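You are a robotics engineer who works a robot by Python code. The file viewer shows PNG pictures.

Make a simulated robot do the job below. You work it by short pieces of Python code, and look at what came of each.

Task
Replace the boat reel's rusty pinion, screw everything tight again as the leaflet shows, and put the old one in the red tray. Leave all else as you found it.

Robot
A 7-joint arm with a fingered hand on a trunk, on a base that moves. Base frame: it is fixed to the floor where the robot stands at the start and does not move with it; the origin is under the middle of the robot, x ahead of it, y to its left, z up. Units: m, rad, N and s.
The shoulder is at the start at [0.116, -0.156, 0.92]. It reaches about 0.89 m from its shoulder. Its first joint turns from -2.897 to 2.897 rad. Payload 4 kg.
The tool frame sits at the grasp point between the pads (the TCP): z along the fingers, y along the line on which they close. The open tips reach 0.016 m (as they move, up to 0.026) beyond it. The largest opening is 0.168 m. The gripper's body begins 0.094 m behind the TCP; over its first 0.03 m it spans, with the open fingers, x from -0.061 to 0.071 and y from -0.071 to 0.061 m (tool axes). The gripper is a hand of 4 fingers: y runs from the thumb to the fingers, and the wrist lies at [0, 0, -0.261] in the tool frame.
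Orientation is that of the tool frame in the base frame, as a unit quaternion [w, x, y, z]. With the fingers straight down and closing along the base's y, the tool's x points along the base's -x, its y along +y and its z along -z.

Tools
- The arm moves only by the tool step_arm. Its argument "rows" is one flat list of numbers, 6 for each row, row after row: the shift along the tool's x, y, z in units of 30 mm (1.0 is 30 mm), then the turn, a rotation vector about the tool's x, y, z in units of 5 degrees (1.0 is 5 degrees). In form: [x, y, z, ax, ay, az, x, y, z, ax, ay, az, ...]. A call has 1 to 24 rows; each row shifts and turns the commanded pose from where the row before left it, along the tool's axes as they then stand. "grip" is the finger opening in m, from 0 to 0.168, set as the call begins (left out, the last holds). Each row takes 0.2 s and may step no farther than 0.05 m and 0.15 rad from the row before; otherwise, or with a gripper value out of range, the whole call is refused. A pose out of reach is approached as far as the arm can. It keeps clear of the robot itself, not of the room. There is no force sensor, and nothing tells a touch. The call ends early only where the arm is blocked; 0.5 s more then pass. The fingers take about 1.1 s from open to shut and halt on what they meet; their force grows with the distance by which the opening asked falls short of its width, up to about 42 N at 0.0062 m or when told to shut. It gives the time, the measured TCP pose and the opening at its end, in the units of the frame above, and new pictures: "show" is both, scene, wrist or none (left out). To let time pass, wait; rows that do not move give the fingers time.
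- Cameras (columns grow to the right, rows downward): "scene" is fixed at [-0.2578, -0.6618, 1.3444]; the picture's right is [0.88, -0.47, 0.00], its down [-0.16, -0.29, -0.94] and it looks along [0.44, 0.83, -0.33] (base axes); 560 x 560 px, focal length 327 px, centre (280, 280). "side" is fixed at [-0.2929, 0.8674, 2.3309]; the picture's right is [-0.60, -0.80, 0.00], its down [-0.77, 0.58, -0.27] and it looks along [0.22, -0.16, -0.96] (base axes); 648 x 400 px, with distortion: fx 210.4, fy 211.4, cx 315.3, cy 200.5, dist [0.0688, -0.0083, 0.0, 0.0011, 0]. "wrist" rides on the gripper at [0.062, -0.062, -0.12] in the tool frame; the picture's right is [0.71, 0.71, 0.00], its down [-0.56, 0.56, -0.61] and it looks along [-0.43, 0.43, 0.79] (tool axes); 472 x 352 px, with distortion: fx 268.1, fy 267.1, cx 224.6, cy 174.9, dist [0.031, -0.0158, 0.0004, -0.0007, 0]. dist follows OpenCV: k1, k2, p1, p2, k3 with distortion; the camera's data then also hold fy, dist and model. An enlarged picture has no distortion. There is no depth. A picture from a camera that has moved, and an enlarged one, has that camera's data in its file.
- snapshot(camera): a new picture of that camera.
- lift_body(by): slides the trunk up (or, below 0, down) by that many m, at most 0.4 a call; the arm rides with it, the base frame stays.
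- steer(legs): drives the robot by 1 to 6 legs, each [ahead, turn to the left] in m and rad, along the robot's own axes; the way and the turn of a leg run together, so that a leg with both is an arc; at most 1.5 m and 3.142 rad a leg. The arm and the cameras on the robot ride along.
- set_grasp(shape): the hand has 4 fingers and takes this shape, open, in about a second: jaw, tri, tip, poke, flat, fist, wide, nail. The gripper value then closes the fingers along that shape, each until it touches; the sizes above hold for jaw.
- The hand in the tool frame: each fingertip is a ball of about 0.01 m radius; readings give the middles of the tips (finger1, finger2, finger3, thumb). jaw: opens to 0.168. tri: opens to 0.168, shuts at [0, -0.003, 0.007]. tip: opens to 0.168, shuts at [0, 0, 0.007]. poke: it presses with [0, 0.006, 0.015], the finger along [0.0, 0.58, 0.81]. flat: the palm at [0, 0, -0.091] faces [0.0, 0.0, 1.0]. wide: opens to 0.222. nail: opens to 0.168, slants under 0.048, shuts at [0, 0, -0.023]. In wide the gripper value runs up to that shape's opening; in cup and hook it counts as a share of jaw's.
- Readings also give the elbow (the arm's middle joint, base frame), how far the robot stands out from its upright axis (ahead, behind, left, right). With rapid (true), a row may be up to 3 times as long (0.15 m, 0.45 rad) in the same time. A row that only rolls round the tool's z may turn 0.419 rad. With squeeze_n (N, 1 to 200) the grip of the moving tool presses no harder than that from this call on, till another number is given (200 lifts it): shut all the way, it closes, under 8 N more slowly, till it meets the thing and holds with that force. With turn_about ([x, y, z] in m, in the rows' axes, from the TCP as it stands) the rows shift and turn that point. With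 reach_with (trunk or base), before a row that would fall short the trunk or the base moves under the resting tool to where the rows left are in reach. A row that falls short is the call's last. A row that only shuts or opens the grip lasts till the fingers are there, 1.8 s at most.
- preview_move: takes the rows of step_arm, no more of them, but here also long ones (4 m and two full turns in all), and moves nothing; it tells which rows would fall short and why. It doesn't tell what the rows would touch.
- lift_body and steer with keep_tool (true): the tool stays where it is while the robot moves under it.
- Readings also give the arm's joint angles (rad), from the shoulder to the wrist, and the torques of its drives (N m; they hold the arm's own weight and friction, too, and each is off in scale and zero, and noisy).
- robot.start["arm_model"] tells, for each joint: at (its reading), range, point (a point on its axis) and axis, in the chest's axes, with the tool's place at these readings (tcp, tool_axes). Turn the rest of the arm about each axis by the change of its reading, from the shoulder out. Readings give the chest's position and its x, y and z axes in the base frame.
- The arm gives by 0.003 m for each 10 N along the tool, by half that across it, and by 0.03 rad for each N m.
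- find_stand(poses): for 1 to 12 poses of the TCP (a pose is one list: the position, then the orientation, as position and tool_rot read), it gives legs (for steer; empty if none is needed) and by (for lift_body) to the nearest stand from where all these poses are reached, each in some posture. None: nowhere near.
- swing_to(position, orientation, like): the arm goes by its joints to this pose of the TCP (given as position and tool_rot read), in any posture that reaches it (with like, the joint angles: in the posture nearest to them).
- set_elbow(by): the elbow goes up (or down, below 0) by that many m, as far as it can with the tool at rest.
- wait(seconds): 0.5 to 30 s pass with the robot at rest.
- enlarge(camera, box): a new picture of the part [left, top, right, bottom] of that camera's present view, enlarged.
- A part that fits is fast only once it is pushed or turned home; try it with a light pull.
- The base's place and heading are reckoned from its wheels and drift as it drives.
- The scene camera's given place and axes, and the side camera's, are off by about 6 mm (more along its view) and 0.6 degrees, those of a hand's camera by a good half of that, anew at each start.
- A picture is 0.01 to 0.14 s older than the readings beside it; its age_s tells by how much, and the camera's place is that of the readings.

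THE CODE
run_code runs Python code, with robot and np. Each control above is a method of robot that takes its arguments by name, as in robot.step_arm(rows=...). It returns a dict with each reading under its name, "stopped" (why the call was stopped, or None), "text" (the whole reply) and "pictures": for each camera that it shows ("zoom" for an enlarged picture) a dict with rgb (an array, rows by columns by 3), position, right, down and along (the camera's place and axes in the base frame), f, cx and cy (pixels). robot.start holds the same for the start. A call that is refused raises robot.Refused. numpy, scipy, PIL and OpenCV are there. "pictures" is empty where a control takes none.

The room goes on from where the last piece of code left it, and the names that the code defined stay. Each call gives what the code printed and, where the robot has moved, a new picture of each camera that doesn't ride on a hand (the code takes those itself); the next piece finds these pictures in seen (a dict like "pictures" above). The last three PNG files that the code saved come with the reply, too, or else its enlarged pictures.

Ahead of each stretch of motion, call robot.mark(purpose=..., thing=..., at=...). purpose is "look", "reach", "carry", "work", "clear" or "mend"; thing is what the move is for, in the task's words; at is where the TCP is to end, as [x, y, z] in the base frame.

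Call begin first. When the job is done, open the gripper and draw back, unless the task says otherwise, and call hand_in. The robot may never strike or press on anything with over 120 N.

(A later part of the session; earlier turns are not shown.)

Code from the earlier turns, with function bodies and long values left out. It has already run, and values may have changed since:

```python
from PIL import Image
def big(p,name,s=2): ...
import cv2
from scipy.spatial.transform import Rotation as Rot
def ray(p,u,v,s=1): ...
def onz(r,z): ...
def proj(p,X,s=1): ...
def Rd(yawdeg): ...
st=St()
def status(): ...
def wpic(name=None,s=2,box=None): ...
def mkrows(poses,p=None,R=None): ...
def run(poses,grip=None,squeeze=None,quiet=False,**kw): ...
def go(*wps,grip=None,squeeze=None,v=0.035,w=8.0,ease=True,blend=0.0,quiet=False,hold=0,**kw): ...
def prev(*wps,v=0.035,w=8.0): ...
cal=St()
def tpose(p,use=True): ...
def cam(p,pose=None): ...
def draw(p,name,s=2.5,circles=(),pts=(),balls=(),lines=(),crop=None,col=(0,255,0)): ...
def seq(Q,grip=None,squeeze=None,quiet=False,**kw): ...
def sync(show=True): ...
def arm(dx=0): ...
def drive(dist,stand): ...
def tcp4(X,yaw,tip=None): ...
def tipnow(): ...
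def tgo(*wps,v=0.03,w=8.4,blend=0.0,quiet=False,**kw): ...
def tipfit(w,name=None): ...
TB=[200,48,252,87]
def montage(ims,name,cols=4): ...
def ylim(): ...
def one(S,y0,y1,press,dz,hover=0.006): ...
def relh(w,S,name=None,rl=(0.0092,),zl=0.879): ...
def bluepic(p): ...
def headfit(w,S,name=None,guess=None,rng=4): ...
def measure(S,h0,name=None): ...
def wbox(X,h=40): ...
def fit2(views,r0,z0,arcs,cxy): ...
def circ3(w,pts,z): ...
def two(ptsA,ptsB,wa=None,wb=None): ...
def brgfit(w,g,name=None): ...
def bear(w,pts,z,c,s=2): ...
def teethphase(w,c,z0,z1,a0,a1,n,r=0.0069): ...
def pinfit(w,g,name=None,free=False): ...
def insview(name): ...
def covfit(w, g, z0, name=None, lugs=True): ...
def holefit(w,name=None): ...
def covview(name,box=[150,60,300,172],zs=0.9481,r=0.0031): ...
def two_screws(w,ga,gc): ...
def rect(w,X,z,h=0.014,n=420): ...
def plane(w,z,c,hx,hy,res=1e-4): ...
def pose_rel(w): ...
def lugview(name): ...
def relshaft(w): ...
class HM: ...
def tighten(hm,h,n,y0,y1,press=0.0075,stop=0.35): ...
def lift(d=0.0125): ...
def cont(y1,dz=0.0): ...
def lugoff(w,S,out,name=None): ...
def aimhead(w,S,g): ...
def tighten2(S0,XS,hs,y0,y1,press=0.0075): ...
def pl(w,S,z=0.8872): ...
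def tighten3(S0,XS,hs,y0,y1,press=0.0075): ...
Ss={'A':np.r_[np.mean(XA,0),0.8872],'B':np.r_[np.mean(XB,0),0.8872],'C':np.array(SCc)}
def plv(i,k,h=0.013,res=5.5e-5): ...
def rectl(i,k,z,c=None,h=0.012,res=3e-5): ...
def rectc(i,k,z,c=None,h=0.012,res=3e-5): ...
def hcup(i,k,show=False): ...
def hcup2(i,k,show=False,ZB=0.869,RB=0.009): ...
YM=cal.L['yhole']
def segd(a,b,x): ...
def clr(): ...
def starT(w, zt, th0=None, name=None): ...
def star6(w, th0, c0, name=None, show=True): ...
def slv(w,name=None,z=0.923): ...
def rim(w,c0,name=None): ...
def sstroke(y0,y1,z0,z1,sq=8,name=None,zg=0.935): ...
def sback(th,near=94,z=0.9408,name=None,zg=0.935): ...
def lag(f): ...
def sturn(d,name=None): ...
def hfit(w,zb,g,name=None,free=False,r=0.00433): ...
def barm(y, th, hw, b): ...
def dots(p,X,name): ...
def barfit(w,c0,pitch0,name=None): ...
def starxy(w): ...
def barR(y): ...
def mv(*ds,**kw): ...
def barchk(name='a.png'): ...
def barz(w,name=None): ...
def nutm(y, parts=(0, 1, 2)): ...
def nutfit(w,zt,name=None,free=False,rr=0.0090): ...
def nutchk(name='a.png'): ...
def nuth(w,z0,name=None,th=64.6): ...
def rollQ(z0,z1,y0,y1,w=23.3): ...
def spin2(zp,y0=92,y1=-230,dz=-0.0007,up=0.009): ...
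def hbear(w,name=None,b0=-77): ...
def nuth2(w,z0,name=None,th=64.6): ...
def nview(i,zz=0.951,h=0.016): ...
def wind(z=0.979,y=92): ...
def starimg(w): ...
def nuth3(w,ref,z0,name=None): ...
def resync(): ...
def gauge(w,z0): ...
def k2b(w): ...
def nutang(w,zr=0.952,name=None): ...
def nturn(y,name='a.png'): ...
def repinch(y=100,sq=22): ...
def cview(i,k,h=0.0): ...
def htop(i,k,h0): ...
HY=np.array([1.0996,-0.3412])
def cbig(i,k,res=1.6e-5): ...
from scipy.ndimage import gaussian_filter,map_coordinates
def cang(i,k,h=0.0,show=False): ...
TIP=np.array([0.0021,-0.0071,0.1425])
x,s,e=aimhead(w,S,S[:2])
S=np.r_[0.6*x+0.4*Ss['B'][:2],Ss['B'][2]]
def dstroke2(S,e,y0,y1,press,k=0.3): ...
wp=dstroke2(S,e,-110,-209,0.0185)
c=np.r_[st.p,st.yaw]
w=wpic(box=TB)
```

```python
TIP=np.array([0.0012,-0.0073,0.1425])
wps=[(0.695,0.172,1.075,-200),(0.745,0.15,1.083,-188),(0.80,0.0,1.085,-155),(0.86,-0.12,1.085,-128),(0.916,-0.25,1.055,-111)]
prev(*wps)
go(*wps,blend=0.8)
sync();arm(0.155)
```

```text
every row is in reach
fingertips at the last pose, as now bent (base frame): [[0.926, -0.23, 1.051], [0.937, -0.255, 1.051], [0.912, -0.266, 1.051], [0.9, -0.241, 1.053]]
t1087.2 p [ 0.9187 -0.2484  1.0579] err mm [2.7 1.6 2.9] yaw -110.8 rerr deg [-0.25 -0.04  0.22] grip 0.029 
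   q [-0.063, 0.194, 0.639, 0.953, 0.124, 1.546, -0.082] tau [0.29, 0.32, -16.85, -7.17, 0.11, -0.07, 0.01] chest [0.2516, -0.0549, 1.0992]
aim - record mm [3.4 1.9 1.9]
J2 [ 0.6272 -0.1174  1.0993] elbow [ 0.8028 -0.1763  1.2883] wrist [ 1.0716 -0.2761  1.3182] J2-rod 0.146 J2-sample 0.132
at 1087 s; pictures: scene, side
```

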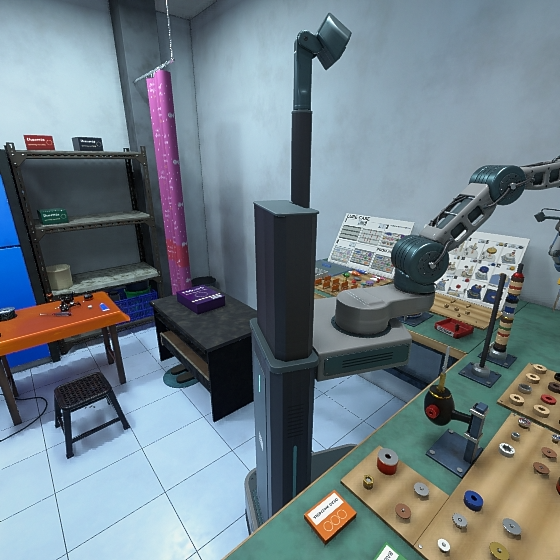

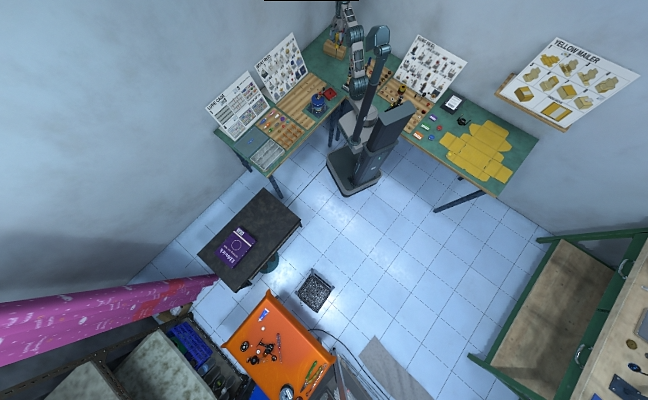

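```python
z=robot.enlarge(camera='scene',box=[385,262,485,350])['pictures']['zoom'];big(z,'a.png',1.8)
z=robot.enlarge(camera='scene',box=[405,220,535,310])['pictures']['zoom'];big(z,'b.png',2.4)
z=robot.enlarge(camera='side',box=[290,70,350,125])['pictures']['zoom'];big(z,'c.png',1.4)
```

```text
at 1087 s; pictures: a.png, b.png, c.png
```

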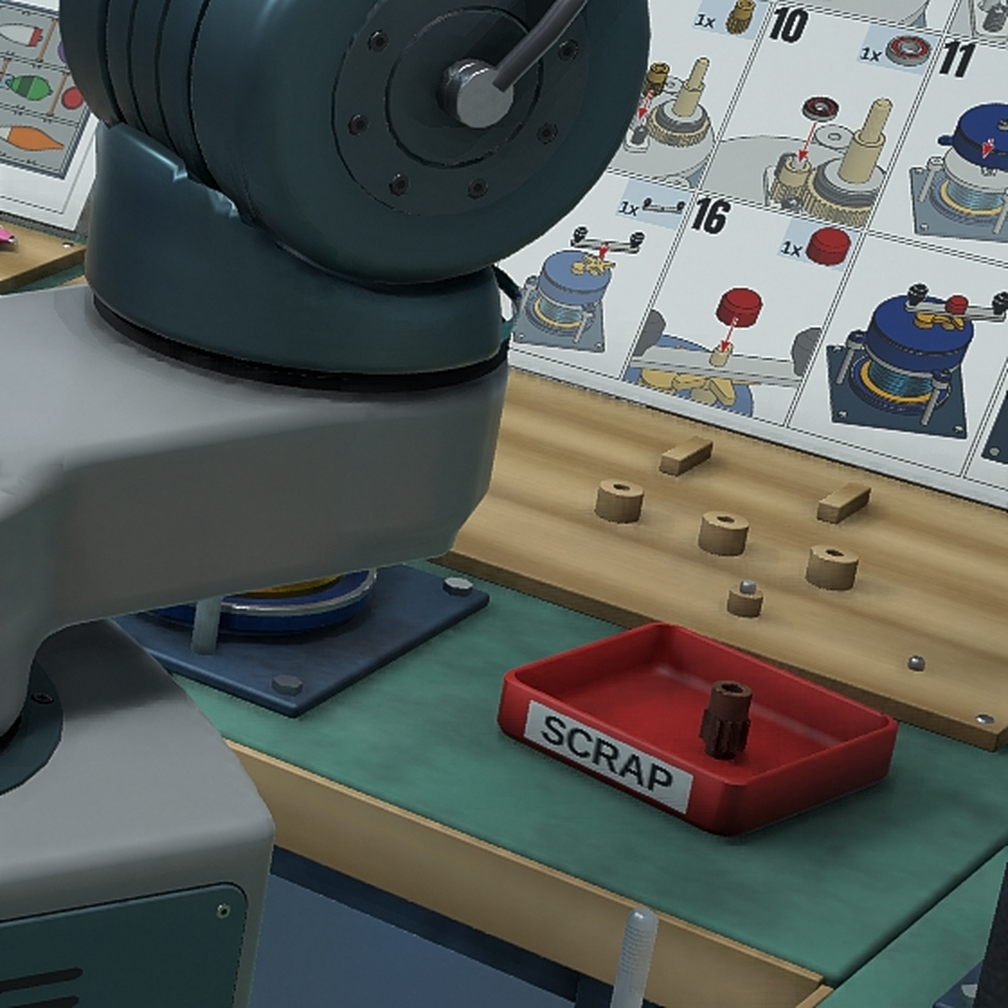

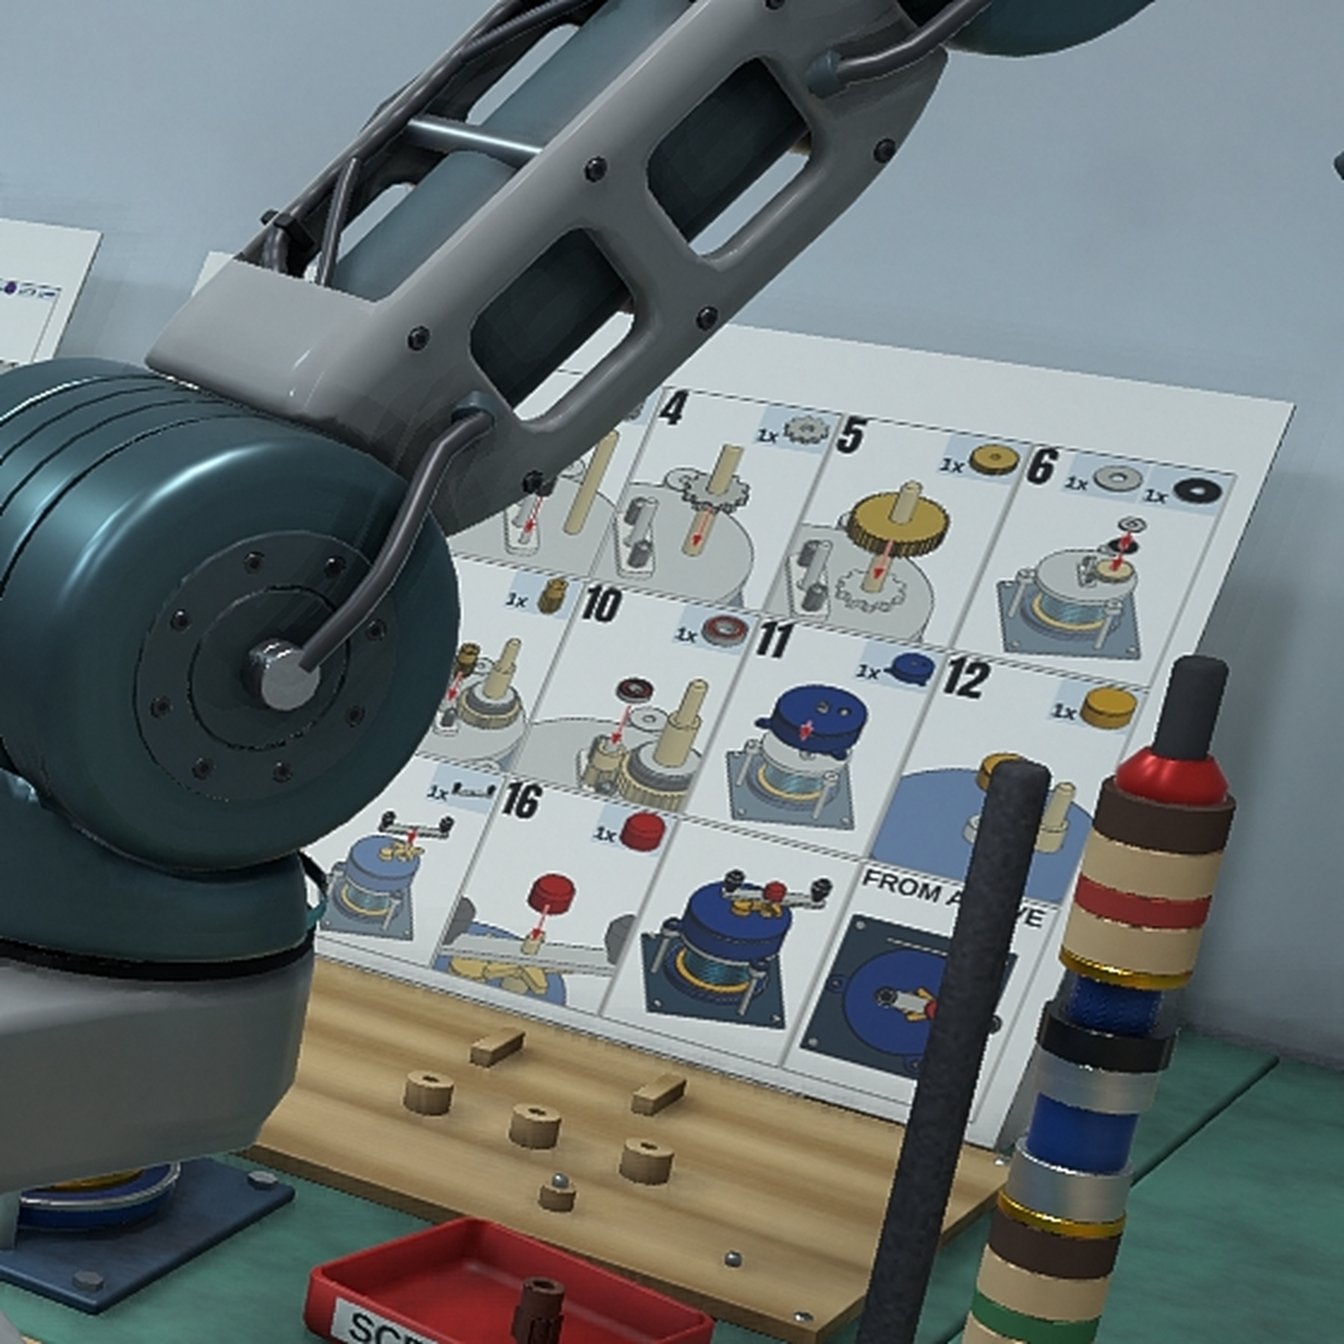

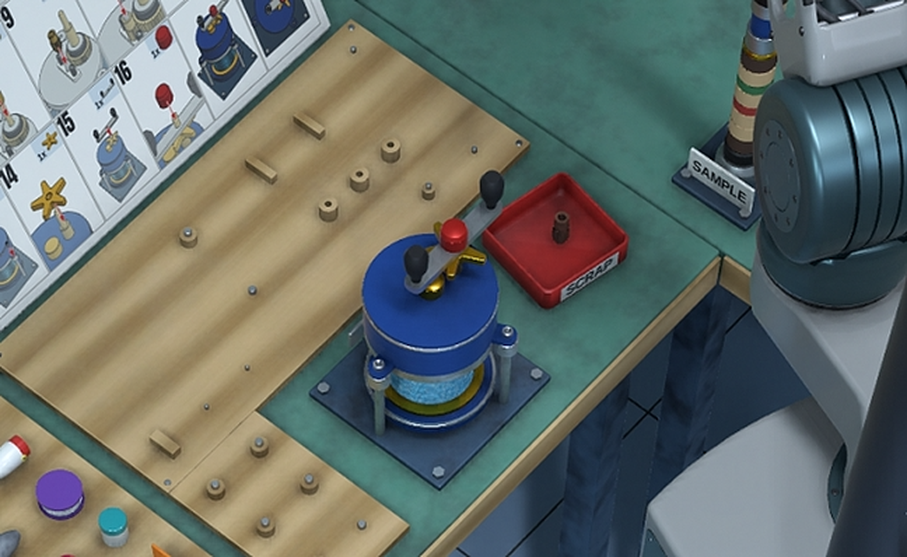

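```python
robot.mark(purpose='carry',thing='screwdriver',at=[1.097,-0.342,0.954])
drive(0.155,12);cal.off[12]=np.zeros(3)
clr();arm()
w=wpic('a.png',2,box=(165,60,285,175));p=cam(w)
print(proj(p,YM)*2)
```

```text
yaw change 0.32 heading -0.188 [0.4063, -0.0882, -0.194] [0.4068, -0.0843, 1.1] [0.9813, -0.1924, 0.0001]
aim - record mm [1.4 0.2 0.1]
t1089.0 p [ 1.0734 -0.2788  1.0583] err mm [-1.4 -0.2 -0.1] yaw -110.5 rerr deg [-0.19 -0.13  0.54] grip 0.029 
   q [-0.061, 0.194, 0.639, 0.956, 0.12, 1.545, -0.087] tau [0.54, 0.3, -16.7, -7.07, -0.07, -0.06, 0.07] chest [0.4068, -0.0843, 1.1]
sample gap [-0.028  0.092  0.056] J2-rod 0.145
J2 [ 0.6302 -0.1178  1.1001] elbow [ 0.8056 -0.1772  1.2891] wrist [ 1.0742 -0.2777  1.3181] J2-rod 0.147 J2-sample 0.130
[432.835  345.1014]
at 1089 s; pictures: scene, side, a.png
```

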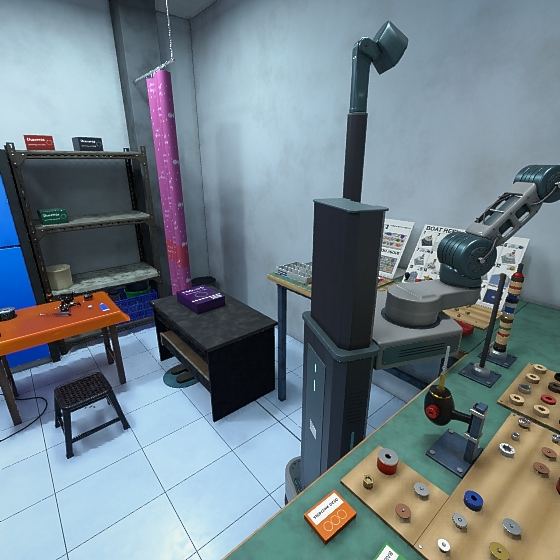

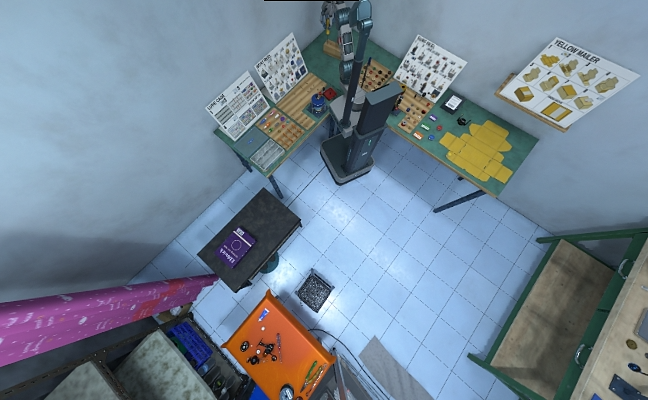

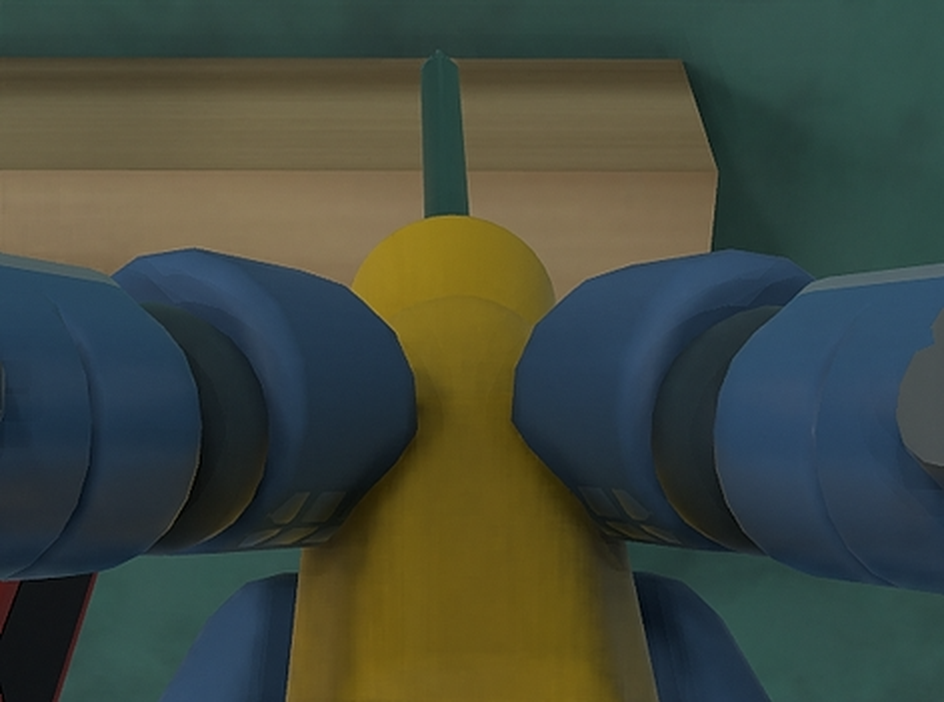

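```python
c12=onz(ray(p,718,171,2),0.8713)
w10=[w_ for w_ in st.W if w_['stand']==10 and w_['box'] is None][1];c10=onz(ray(cam(w10),568,65,2),0.8713);print(w10['cp'],c10,c12,c12-c10)
H12=np.r_[HY,0.8713]+(c12-c10);print(H12)
d=TIP-np.array([0.0003,-0.001,0.006]);d/=np.linalg.norm(d)
Qt=Rot.from_rotvec(np.cross(d,[0,0,1])/np.linalg.norm(np.cross(d,[0,0,1]))*np.arccos(d[2]));RT=Rd(-111)@Qt.as_matrix();print(RT@d)
def tippath(pts,fr,v=0.022):
    # pts: tip waypoints; fr: share of the lean at each
    W=np.array([np.r_[st.p+st.R@TIP,fr[0]]]+[np.r_[a,f] for a,f in zip(pts,fr[1:])]);s=np.r_[0,np.cumsum(np.linalg.norm(np.diff(W[:,:3],axis=0),axis=1)/v+1e-9)]
    n=int(np.ceil(s[-1]))+1;wt=np.ones(n);wt[0]=wt[-1]=0.5;u=np.cumsum(wt)/wt.sum()*s[-1];Q=np.stack([np.interp(u,s,W[:,k]) for k in range(4)],1)
    out=[]
    for a in Q:
        R=Rd(-111)@Rot.from_rotvec(Qt.as_rotvec()*a[3]).as_matrix();out.append((a[:3]-R@TIP,R))
    return out
P=tippath([H12+[-0.005,0.012,0.026],H12+[0,0,0.012]],[0,0.8,1])
print(robot.preview_move(rows=[float(x) for x in mkrows(P).ravel()])['text'])
run(P);clr()
w=wpic('a.png',2,box=TB)
```

```text
[ 1.0993 -0.342   1.012 ] [ 1.1314 -0.2876  0.8713] [ 1.1306 -0.2856  0.8713] [-0.0008  0.0021  0.    ]
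[ 1.0988 -0.3391  0.8713]
[-0.  0. -1.]
every row is in reach
fingertips at the last pose, as now bent (base frame): [[1.107, -0.321, 1.02], [1.118, -0.346, 1.021], [1.093, -0.357, 1.02], [1.081, -0.333, 1.021]]
t1090.4 p [ 1.0999 -0.3396  1.0245] err mm [ 0.5  0.  -1.5] yaw -110.4 rerr deg [-0.24 -0.1   0.54] grip 0.029 
   q [0.037, 0.162, 0.808, 0.784, 0.089, 1.499, -0.124] tau [-0.05, 0.28, -18.17, -6.84, -0.05, -0.15, 0.07] chest [0.4068, -0.0843, 1.1]
sample gap [-0.016  0.066  0.056] J2-rod 0.129
at 1090 s; pictures: scene, side, a.png
```

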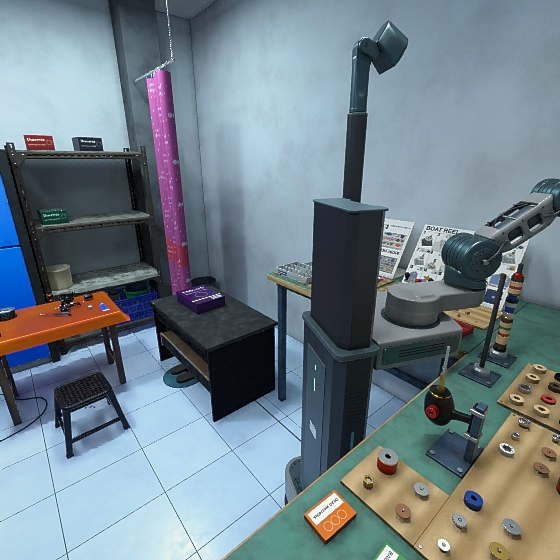

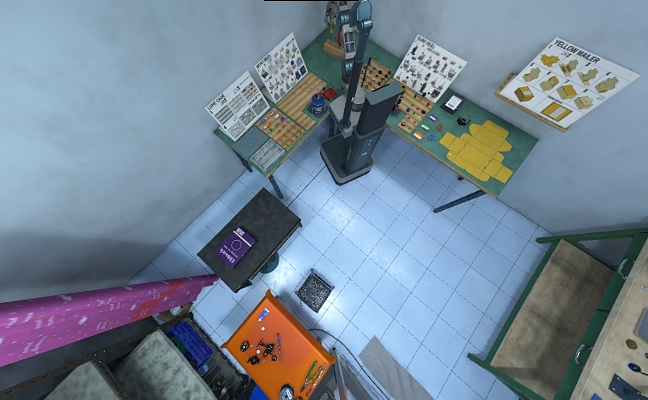

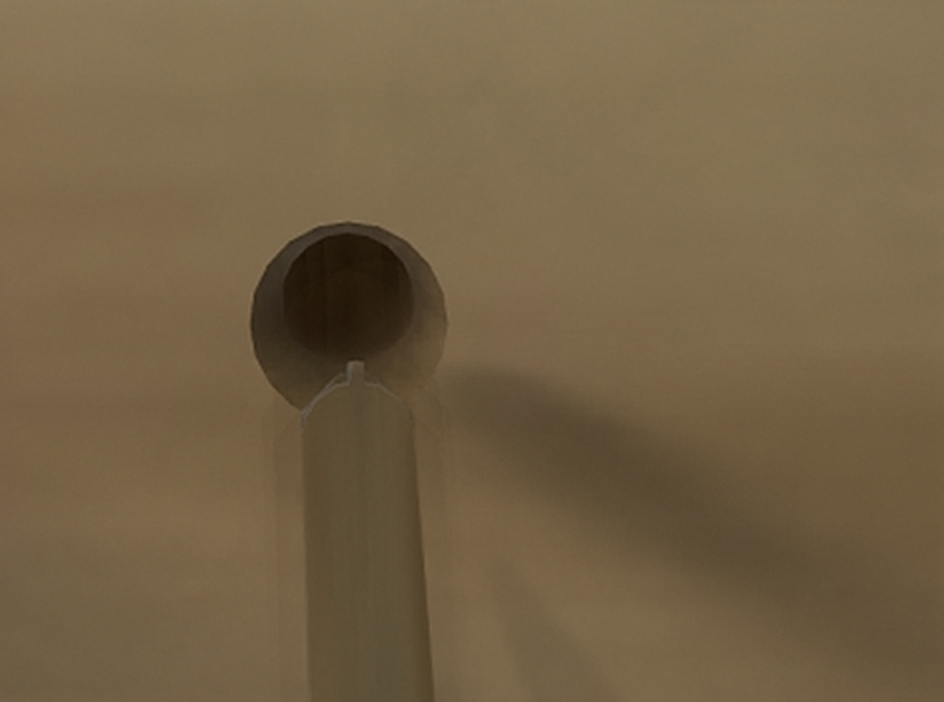

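```python
p=cam(w);t,R=tpose(w);hh=onz(ray(p,349,322,2),0.8713);tt=t+R@TIP;e=hh-tt;print(hh,tt,e*1e3)
assert np.hypot(*e[:2])<0.003
t0=st.p+st.R@TIP;xy=t0[:2]+e[:2];z0=t0[2]-tt[2]
P=tippath([np.r_[xy,0.873+z0],np.r_[xy,0.862+z0]],[1,1,1],v=0.008)+[]
pk,Rk=P[-1]
P+=[(pk+[0,0,-a],Rk) for a in (0.012,0.026,0.038,0.046,0.0495)]
print(P[-1][0])
run(P);clr()
w=wpic('a.png',2)
```

```text
[ 1.0988 -0.3404  0.8713] [ 1.0986 -0.3396  0.8823] [  0.1894  -0.8709 -10.9583]
[ 1.0995 -0.3405  0.9562]
t1092.6 p [ 1.0998 -0.3409  0.9558] err mm [ 0.3 -0.4 -0.4] yaw -110.4 rerr deg [-0.14 -0.04  0.54] grip 0.029 
   q [0.007, 0.216, 0.829, 0.984, 0.012, 1.279, -0.07] tau [0.54, 0.28, -18.75, -7.09, 0.03, -0.23, 0.08] chest [0.4069, -0.0844, 1.1]
sample gap [-0.012  0.068  0.056] J2-rod 0.134
at 1093 s; pictures: scene, side, a.png
```

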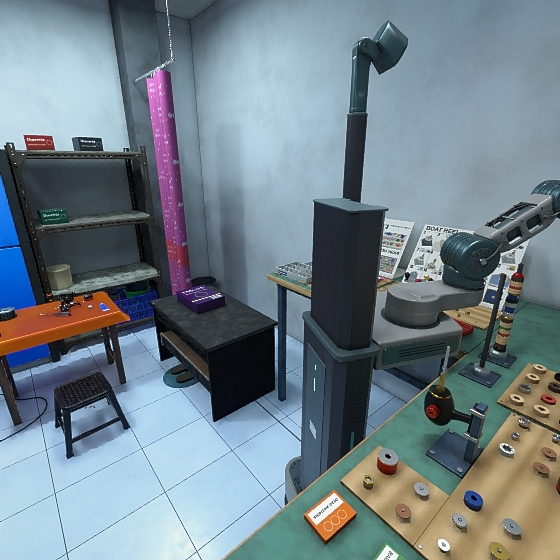

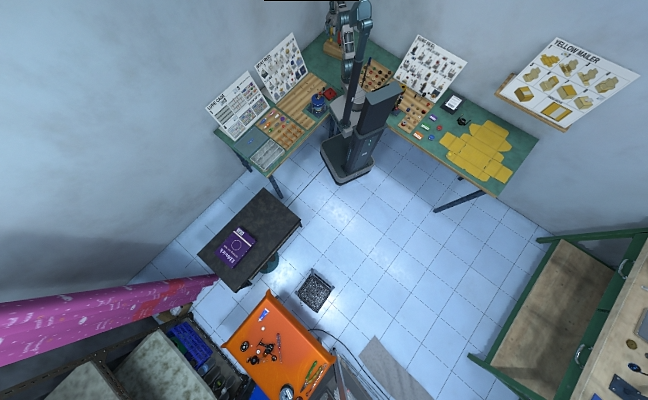

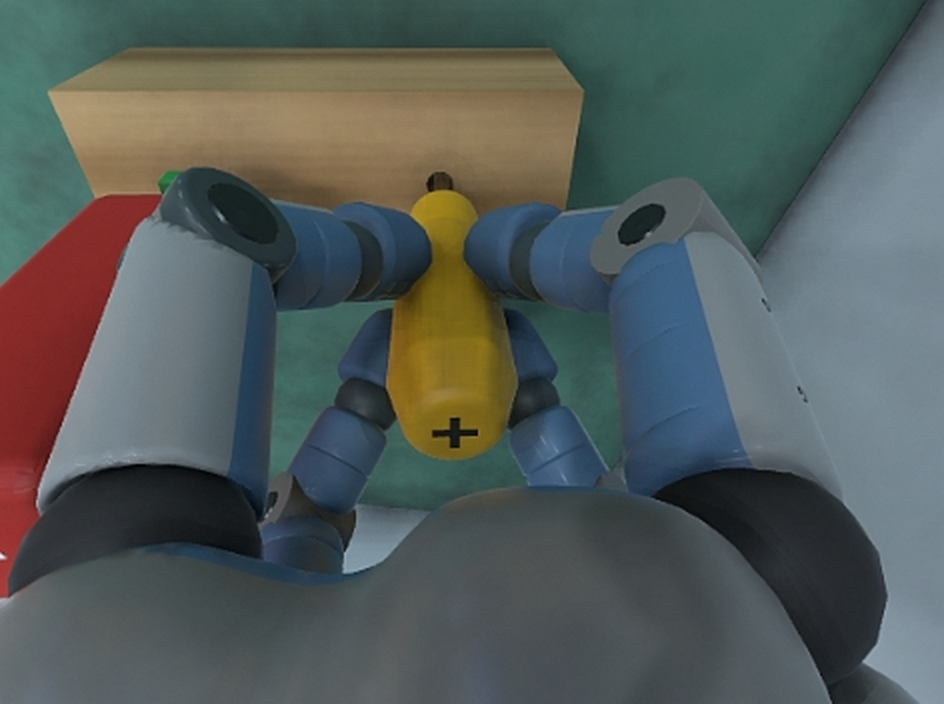

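```python
mv([0,0,-0.002],[0,0,-0.003])
robot.mark(purpose='clear',thing='screwdriver',at=[1.066,-0.28,1.04])
mv([0,0,2e-5],[0,0,0],[0,0,2e-5],[0,0,0],grip=0.048,squeeze=200)
w=wpic('a.png',2);p=cam(w)
draw(p,'a.png',2,pts=[np.r_[hh[:2],0.9976],hh])
print(st.r['fingertips'])
```

```text
t1093.2 p [ 1.0993 -0.3403  0.9536] err mm [-0.2  0.2  0.4] yaw -110.4 rerr deg [-0.14 -0.04  0.54] grip 0.029 
   q [0.005, 0.218, 0.831, 0.991, 0.012, 1.271, -0.072] tau [0.48, 0.46, -18.41, -7.12, 0.16, -0.26, 0.0] chest [0.4068, -0.0843, 1.1]
t1094.8 p [ 1.0995 -0.3406  0.9536] err mm [-0.  -0.1  0.4] yaw -110.4 rerr deg [-0.24 -0.1   0.54] grip 0.049 
   q [0.005, 0.216, 0.829, 0.993, 0.017, 1.269, -0.075] tau [0.73, 0.09, -18.05, -7.07, 0.02, -0.06, 0.04] chest [0.4068, -0.0844, 1.1]
[[0.0339, 0.0004, 0.0078], [-0.0002, 0.0345, 0.0056], [-0.034, 0.0003, 0.0063], [-0.0002, -0.0327, 0.0071]]
at 1095 s; pictures: scene, side, a.png
```

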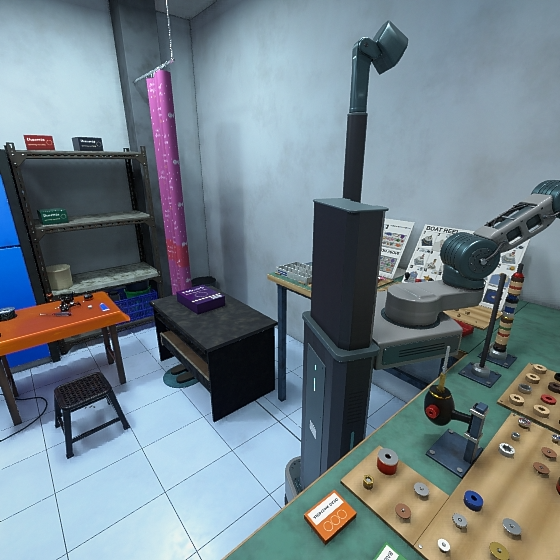

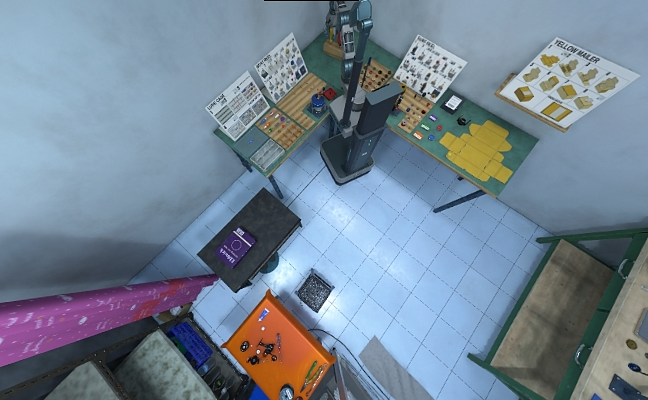

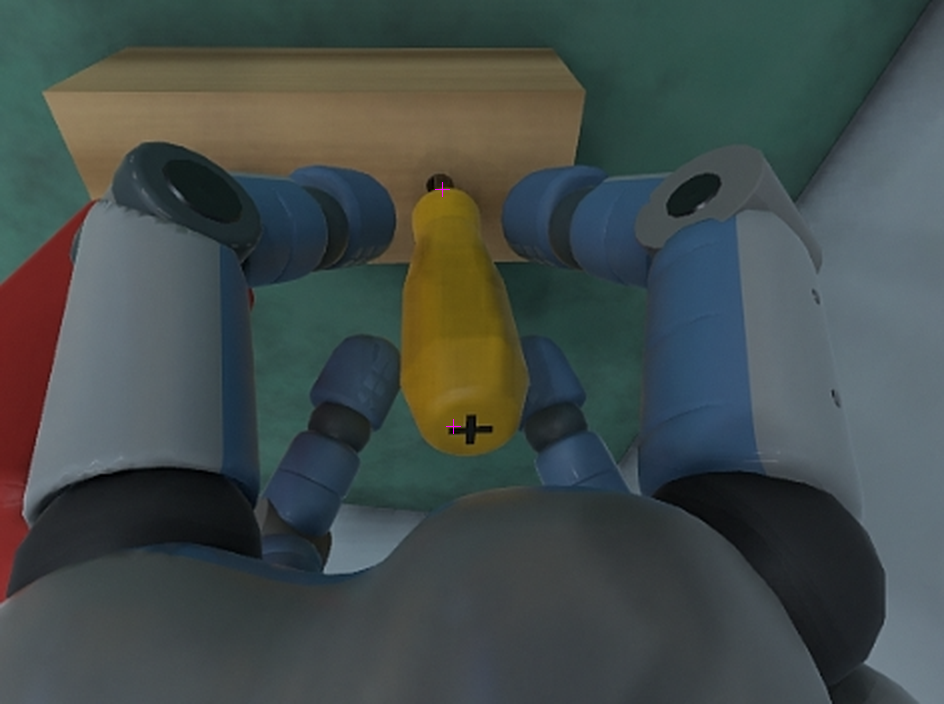

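```python
robot.mark(purpose='clear',thing='screwdriver',at=[0.92,-0.25,1.055])
p0=st.p.copy()
pts=[(p0+[0.0005,0.0002,0.012],1),(p0+[0.0015,0.0006,0.036],1),(p0+[0.002,0.001,0.062],1),(np.array([1.096,-0.330,1.036]),0.8),(np.array([1.085,-0.306,1.048]),0.45),(np.array([1.074,-0.287,1.054]),0.15),(np.array([1.070,-0.28,1.055]),0)]
run([(a,Rd(-111)@Rot.from_rotvec(Qt.as_rotvec()*f).as_matrix()) for a,f in pts]);clr()
w=wpic('a.png',2)
drive(-0.15,13);cal.off[13]=np.zeros(3)
z=robot.enlarge(camera='side',box=[280,15,400,130])['pictures']['zoom'];big(z,'b.png',2)
z=robot.enlarge(camera='scene',box=[380,250,560,560])['pictures']['zoom'];big(z,'c.png',2)
```

```text
t1096.7 p [ 1.0709 -0.2781  1.0534] err mm [ 0.9  1.9 -1.6] yaw -110.6 rerr deg [-0.19 -0.13  0.38] grip 0.0489 
   q [0.084, 0.01, 0.597, 1.04, 0.052, 1.501, 0.019] tau [0.81, 0.33, -15.9, -7.25, -0.03, 0.11, 0.04] chest [0.4054, -0.0843, 1.1011]
sample gap [-0.04   0.072  0.054] J2-rod 0.121
yaw change -0.16 heading -0.194 [0.2616, -0.0543, -0.205] [0.26, -0.0572, 1.1008] [0.9806, -0.1959, -0.0004]
aim - record mm [-1.6  1.  -0.2]
t1098.5 p [ 0.9254 -0.2529  1.0548] err mm [ 1.6 -1.   0.2] yaw -110.8 rerr deg [-0.19 -0.13  0.22] grip 0.0489 
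   q [0.082, 0.012, 0.6, 1.035, 0.045, 1.504, 0.026] tau [0.52, -0.06, -16.0, -7.34, 0.1, 0.11, -0.04] chest [0.26, -0.0572, 1.1008]
at 1098 s; pictures: scene, side, a.png, b.png, c.png
```

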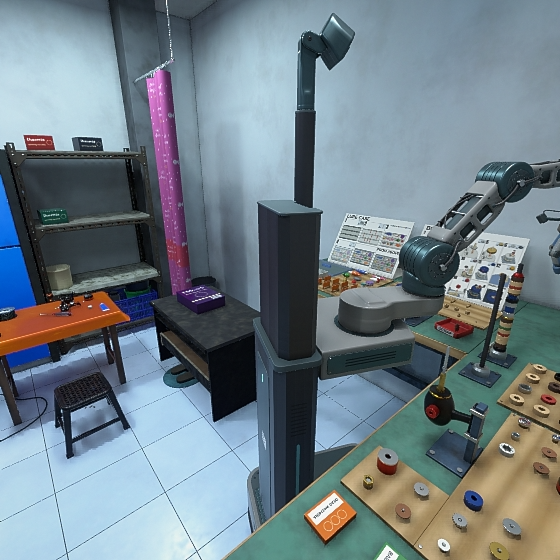

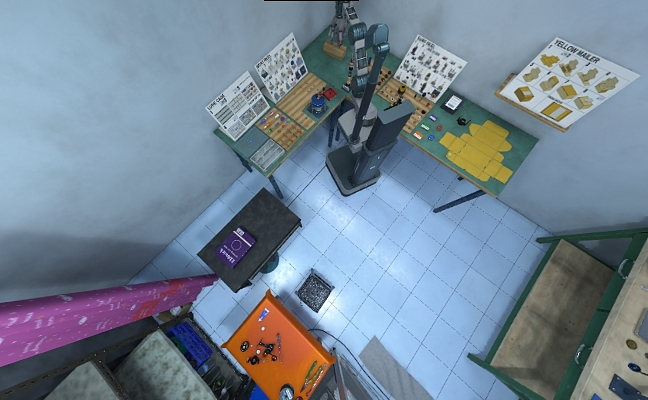

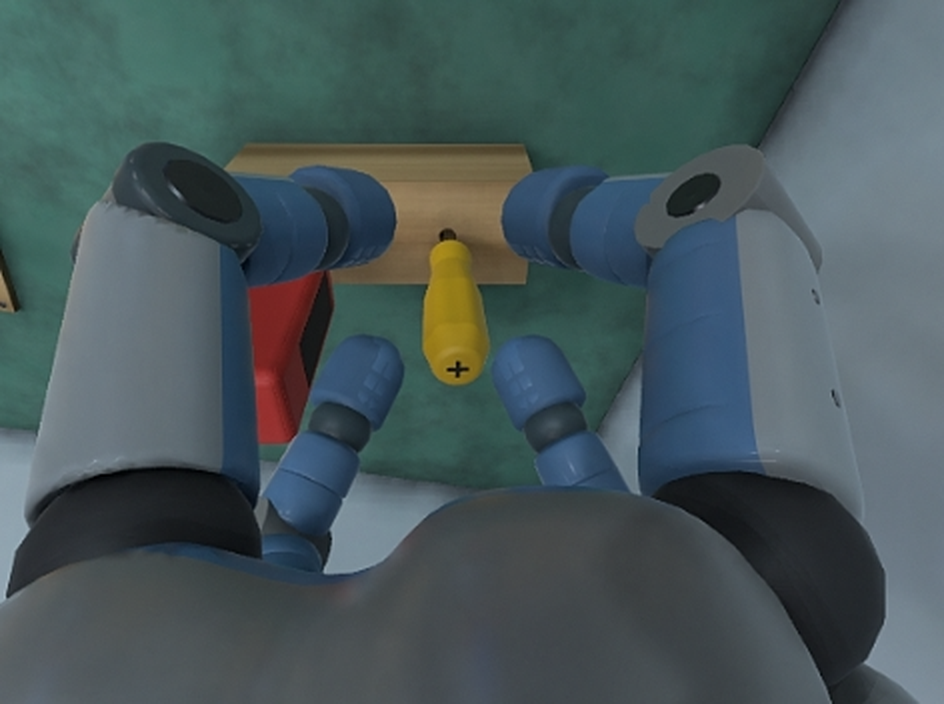

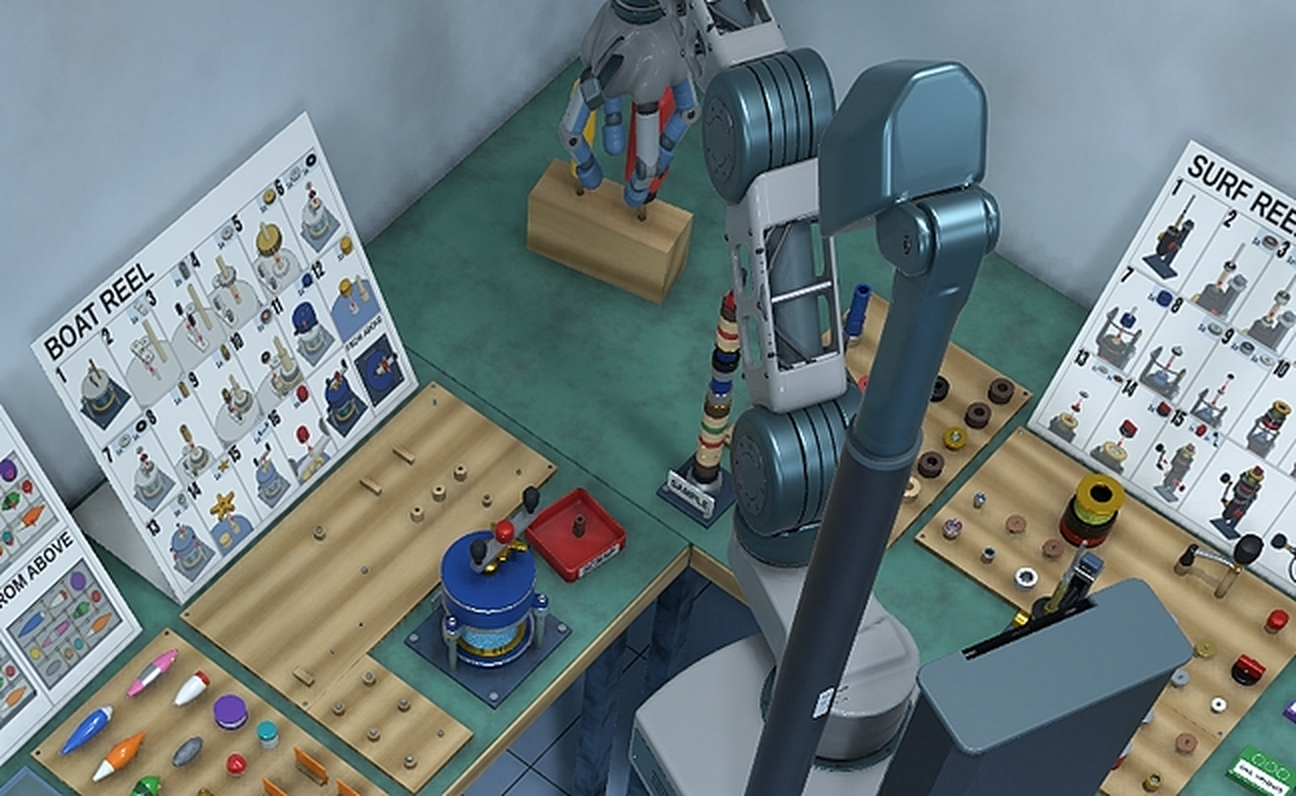

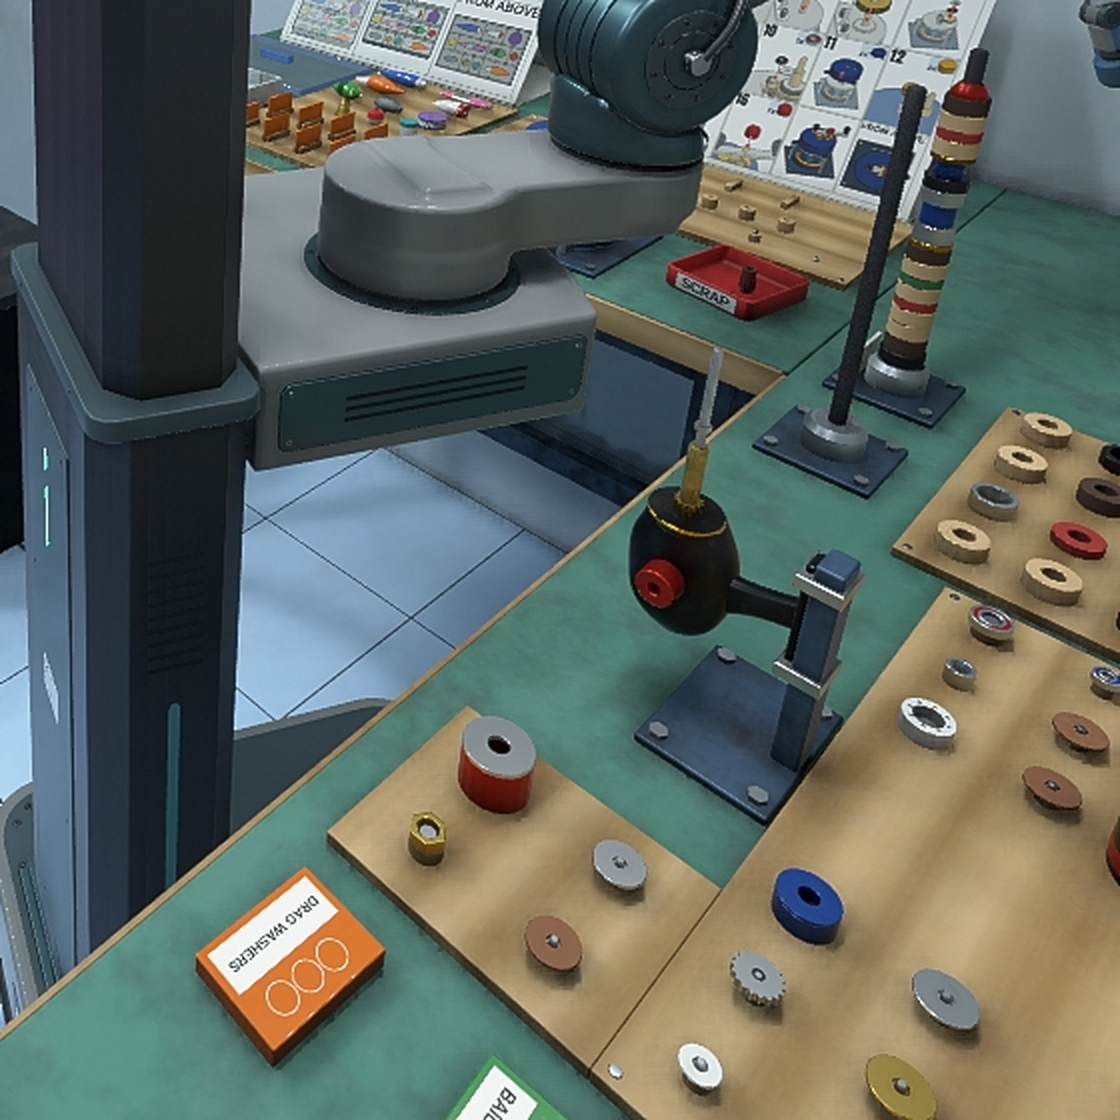

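```python
out=[]
for c_ in ('scene','side'):
    a=robot.start['pictures'][c_]['rgb'].astype(float);b=robot.snapshot(camera=c_)['pictures'][c_]['rgb'].astype(float)
    a*=b.mean((0,1))/a.mean((0,1))
    d=gaussian_filter(np.abs(gaussian_filter(a-b,(0.8,0.8,0))).max(2),0.5)
    im=(b*0.6).copy();im[d>35]=[255,0,255]
    Image.fromarray(np.clip(im,0,255).astype(np.uint8)).resize((im.shape[1]*2,im.shape[0]*2)).save(c_+'_d.png')
```

```text
at 1098 s; pictures: scene_d.png, side_d.png
```

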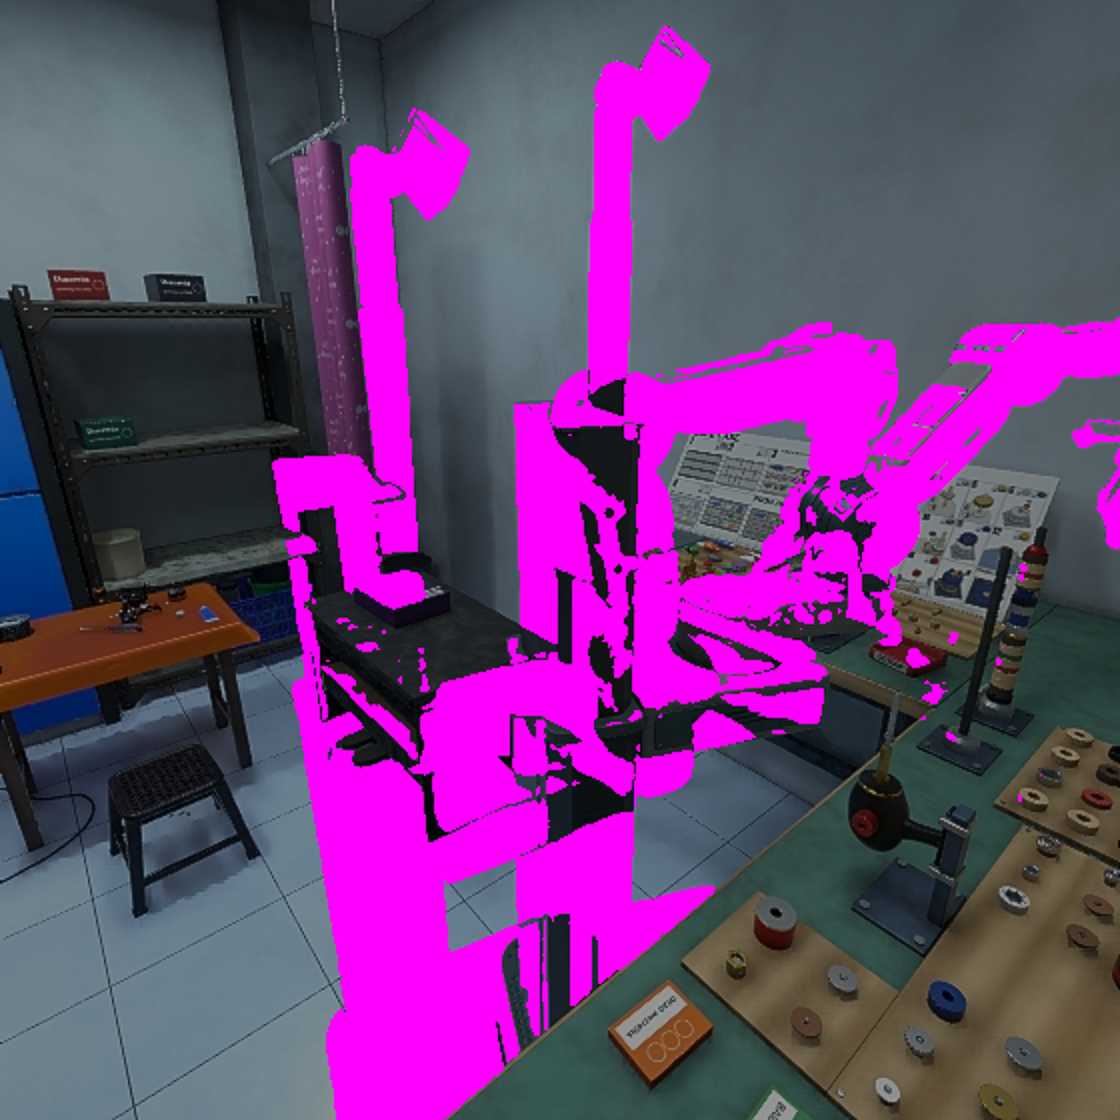

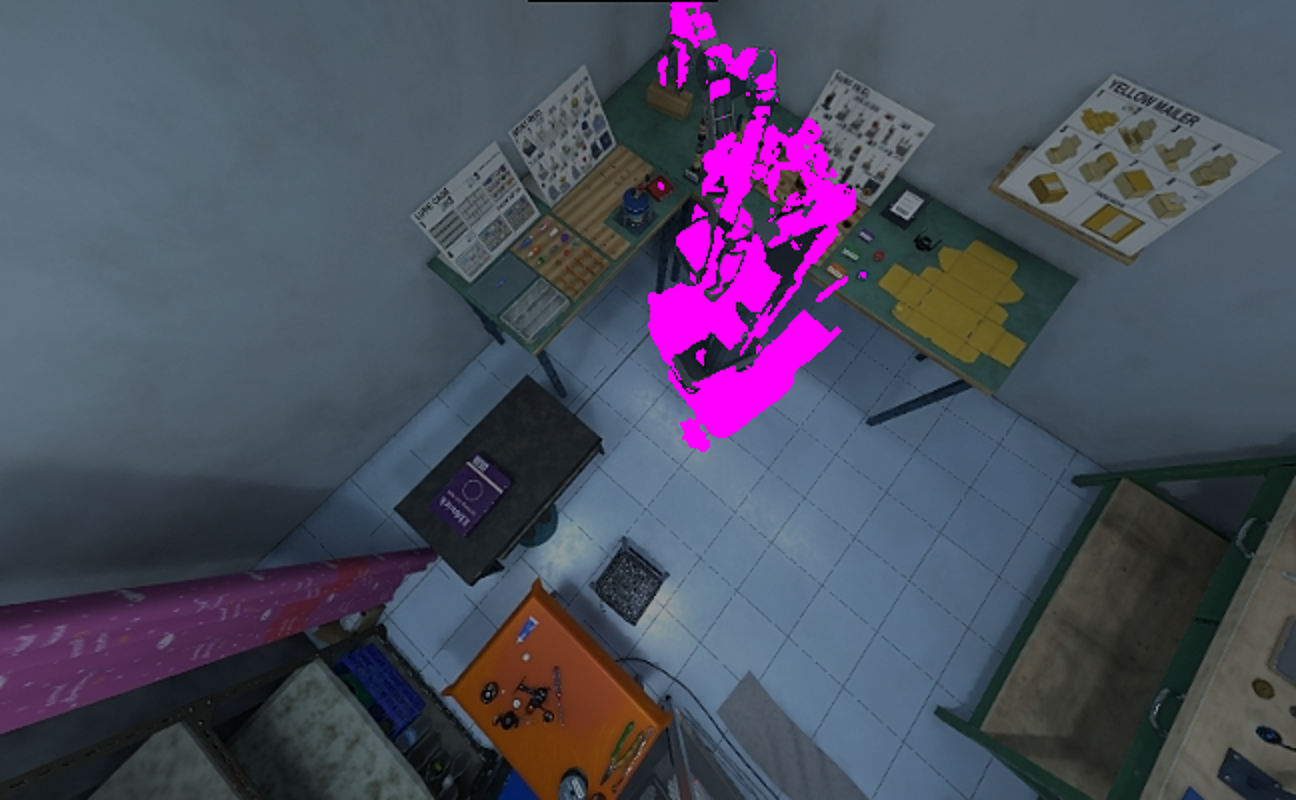

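```python
a=robot.start['pictures']['side']['rgb'];b=robot.snapshot(camera='side')['pictures']['side']['rgb']
montage([cv2.resize(x[110:155,402:452],(600,540),interpolation=cv2.INTER_CUBIC) for x in (a,b)],'a.png',2)
z=robot.enlarge(camera='side',box=[402,110,452,155])['pictures']['zoom'];big(z,'b.png',1.2)
```

```text
at 1098 s; pictures: a.png, b.png
```

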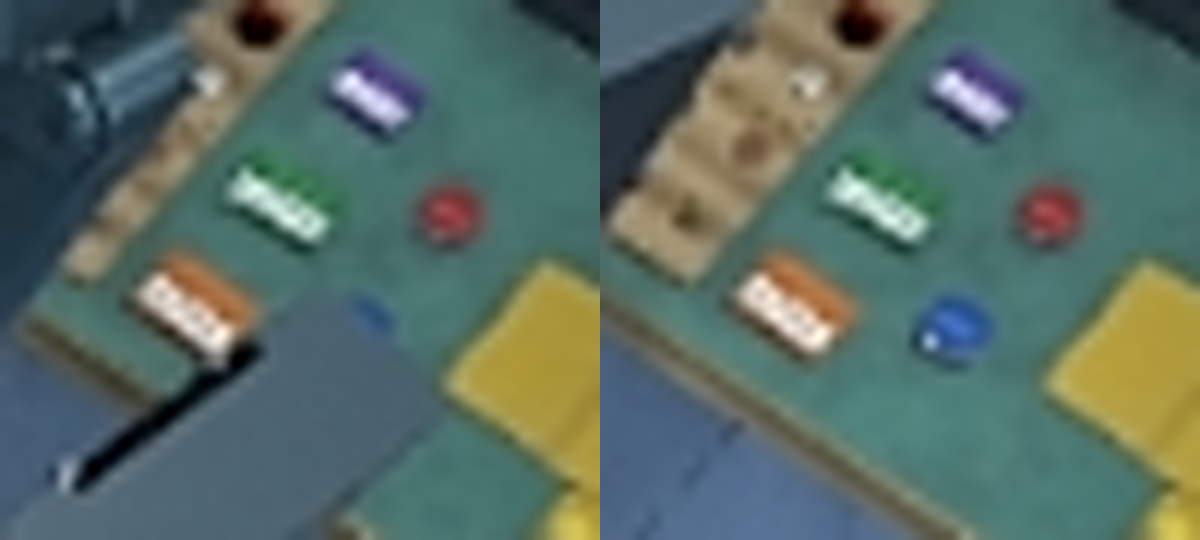

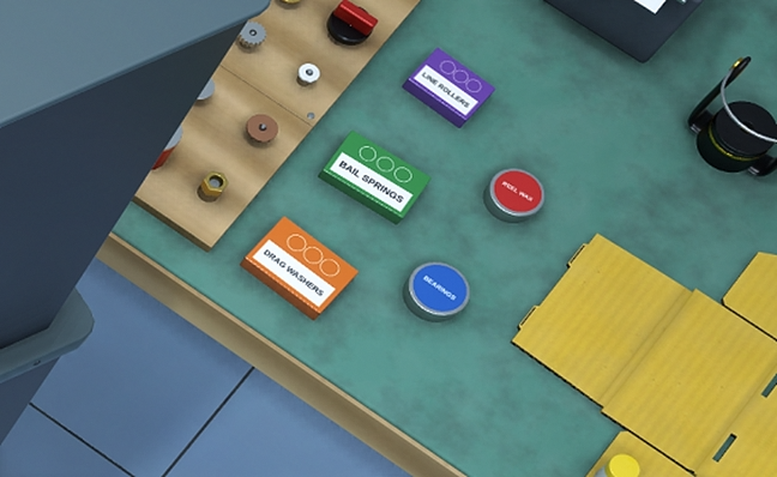

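Request:
hand_in()

```text
Handed in.
```

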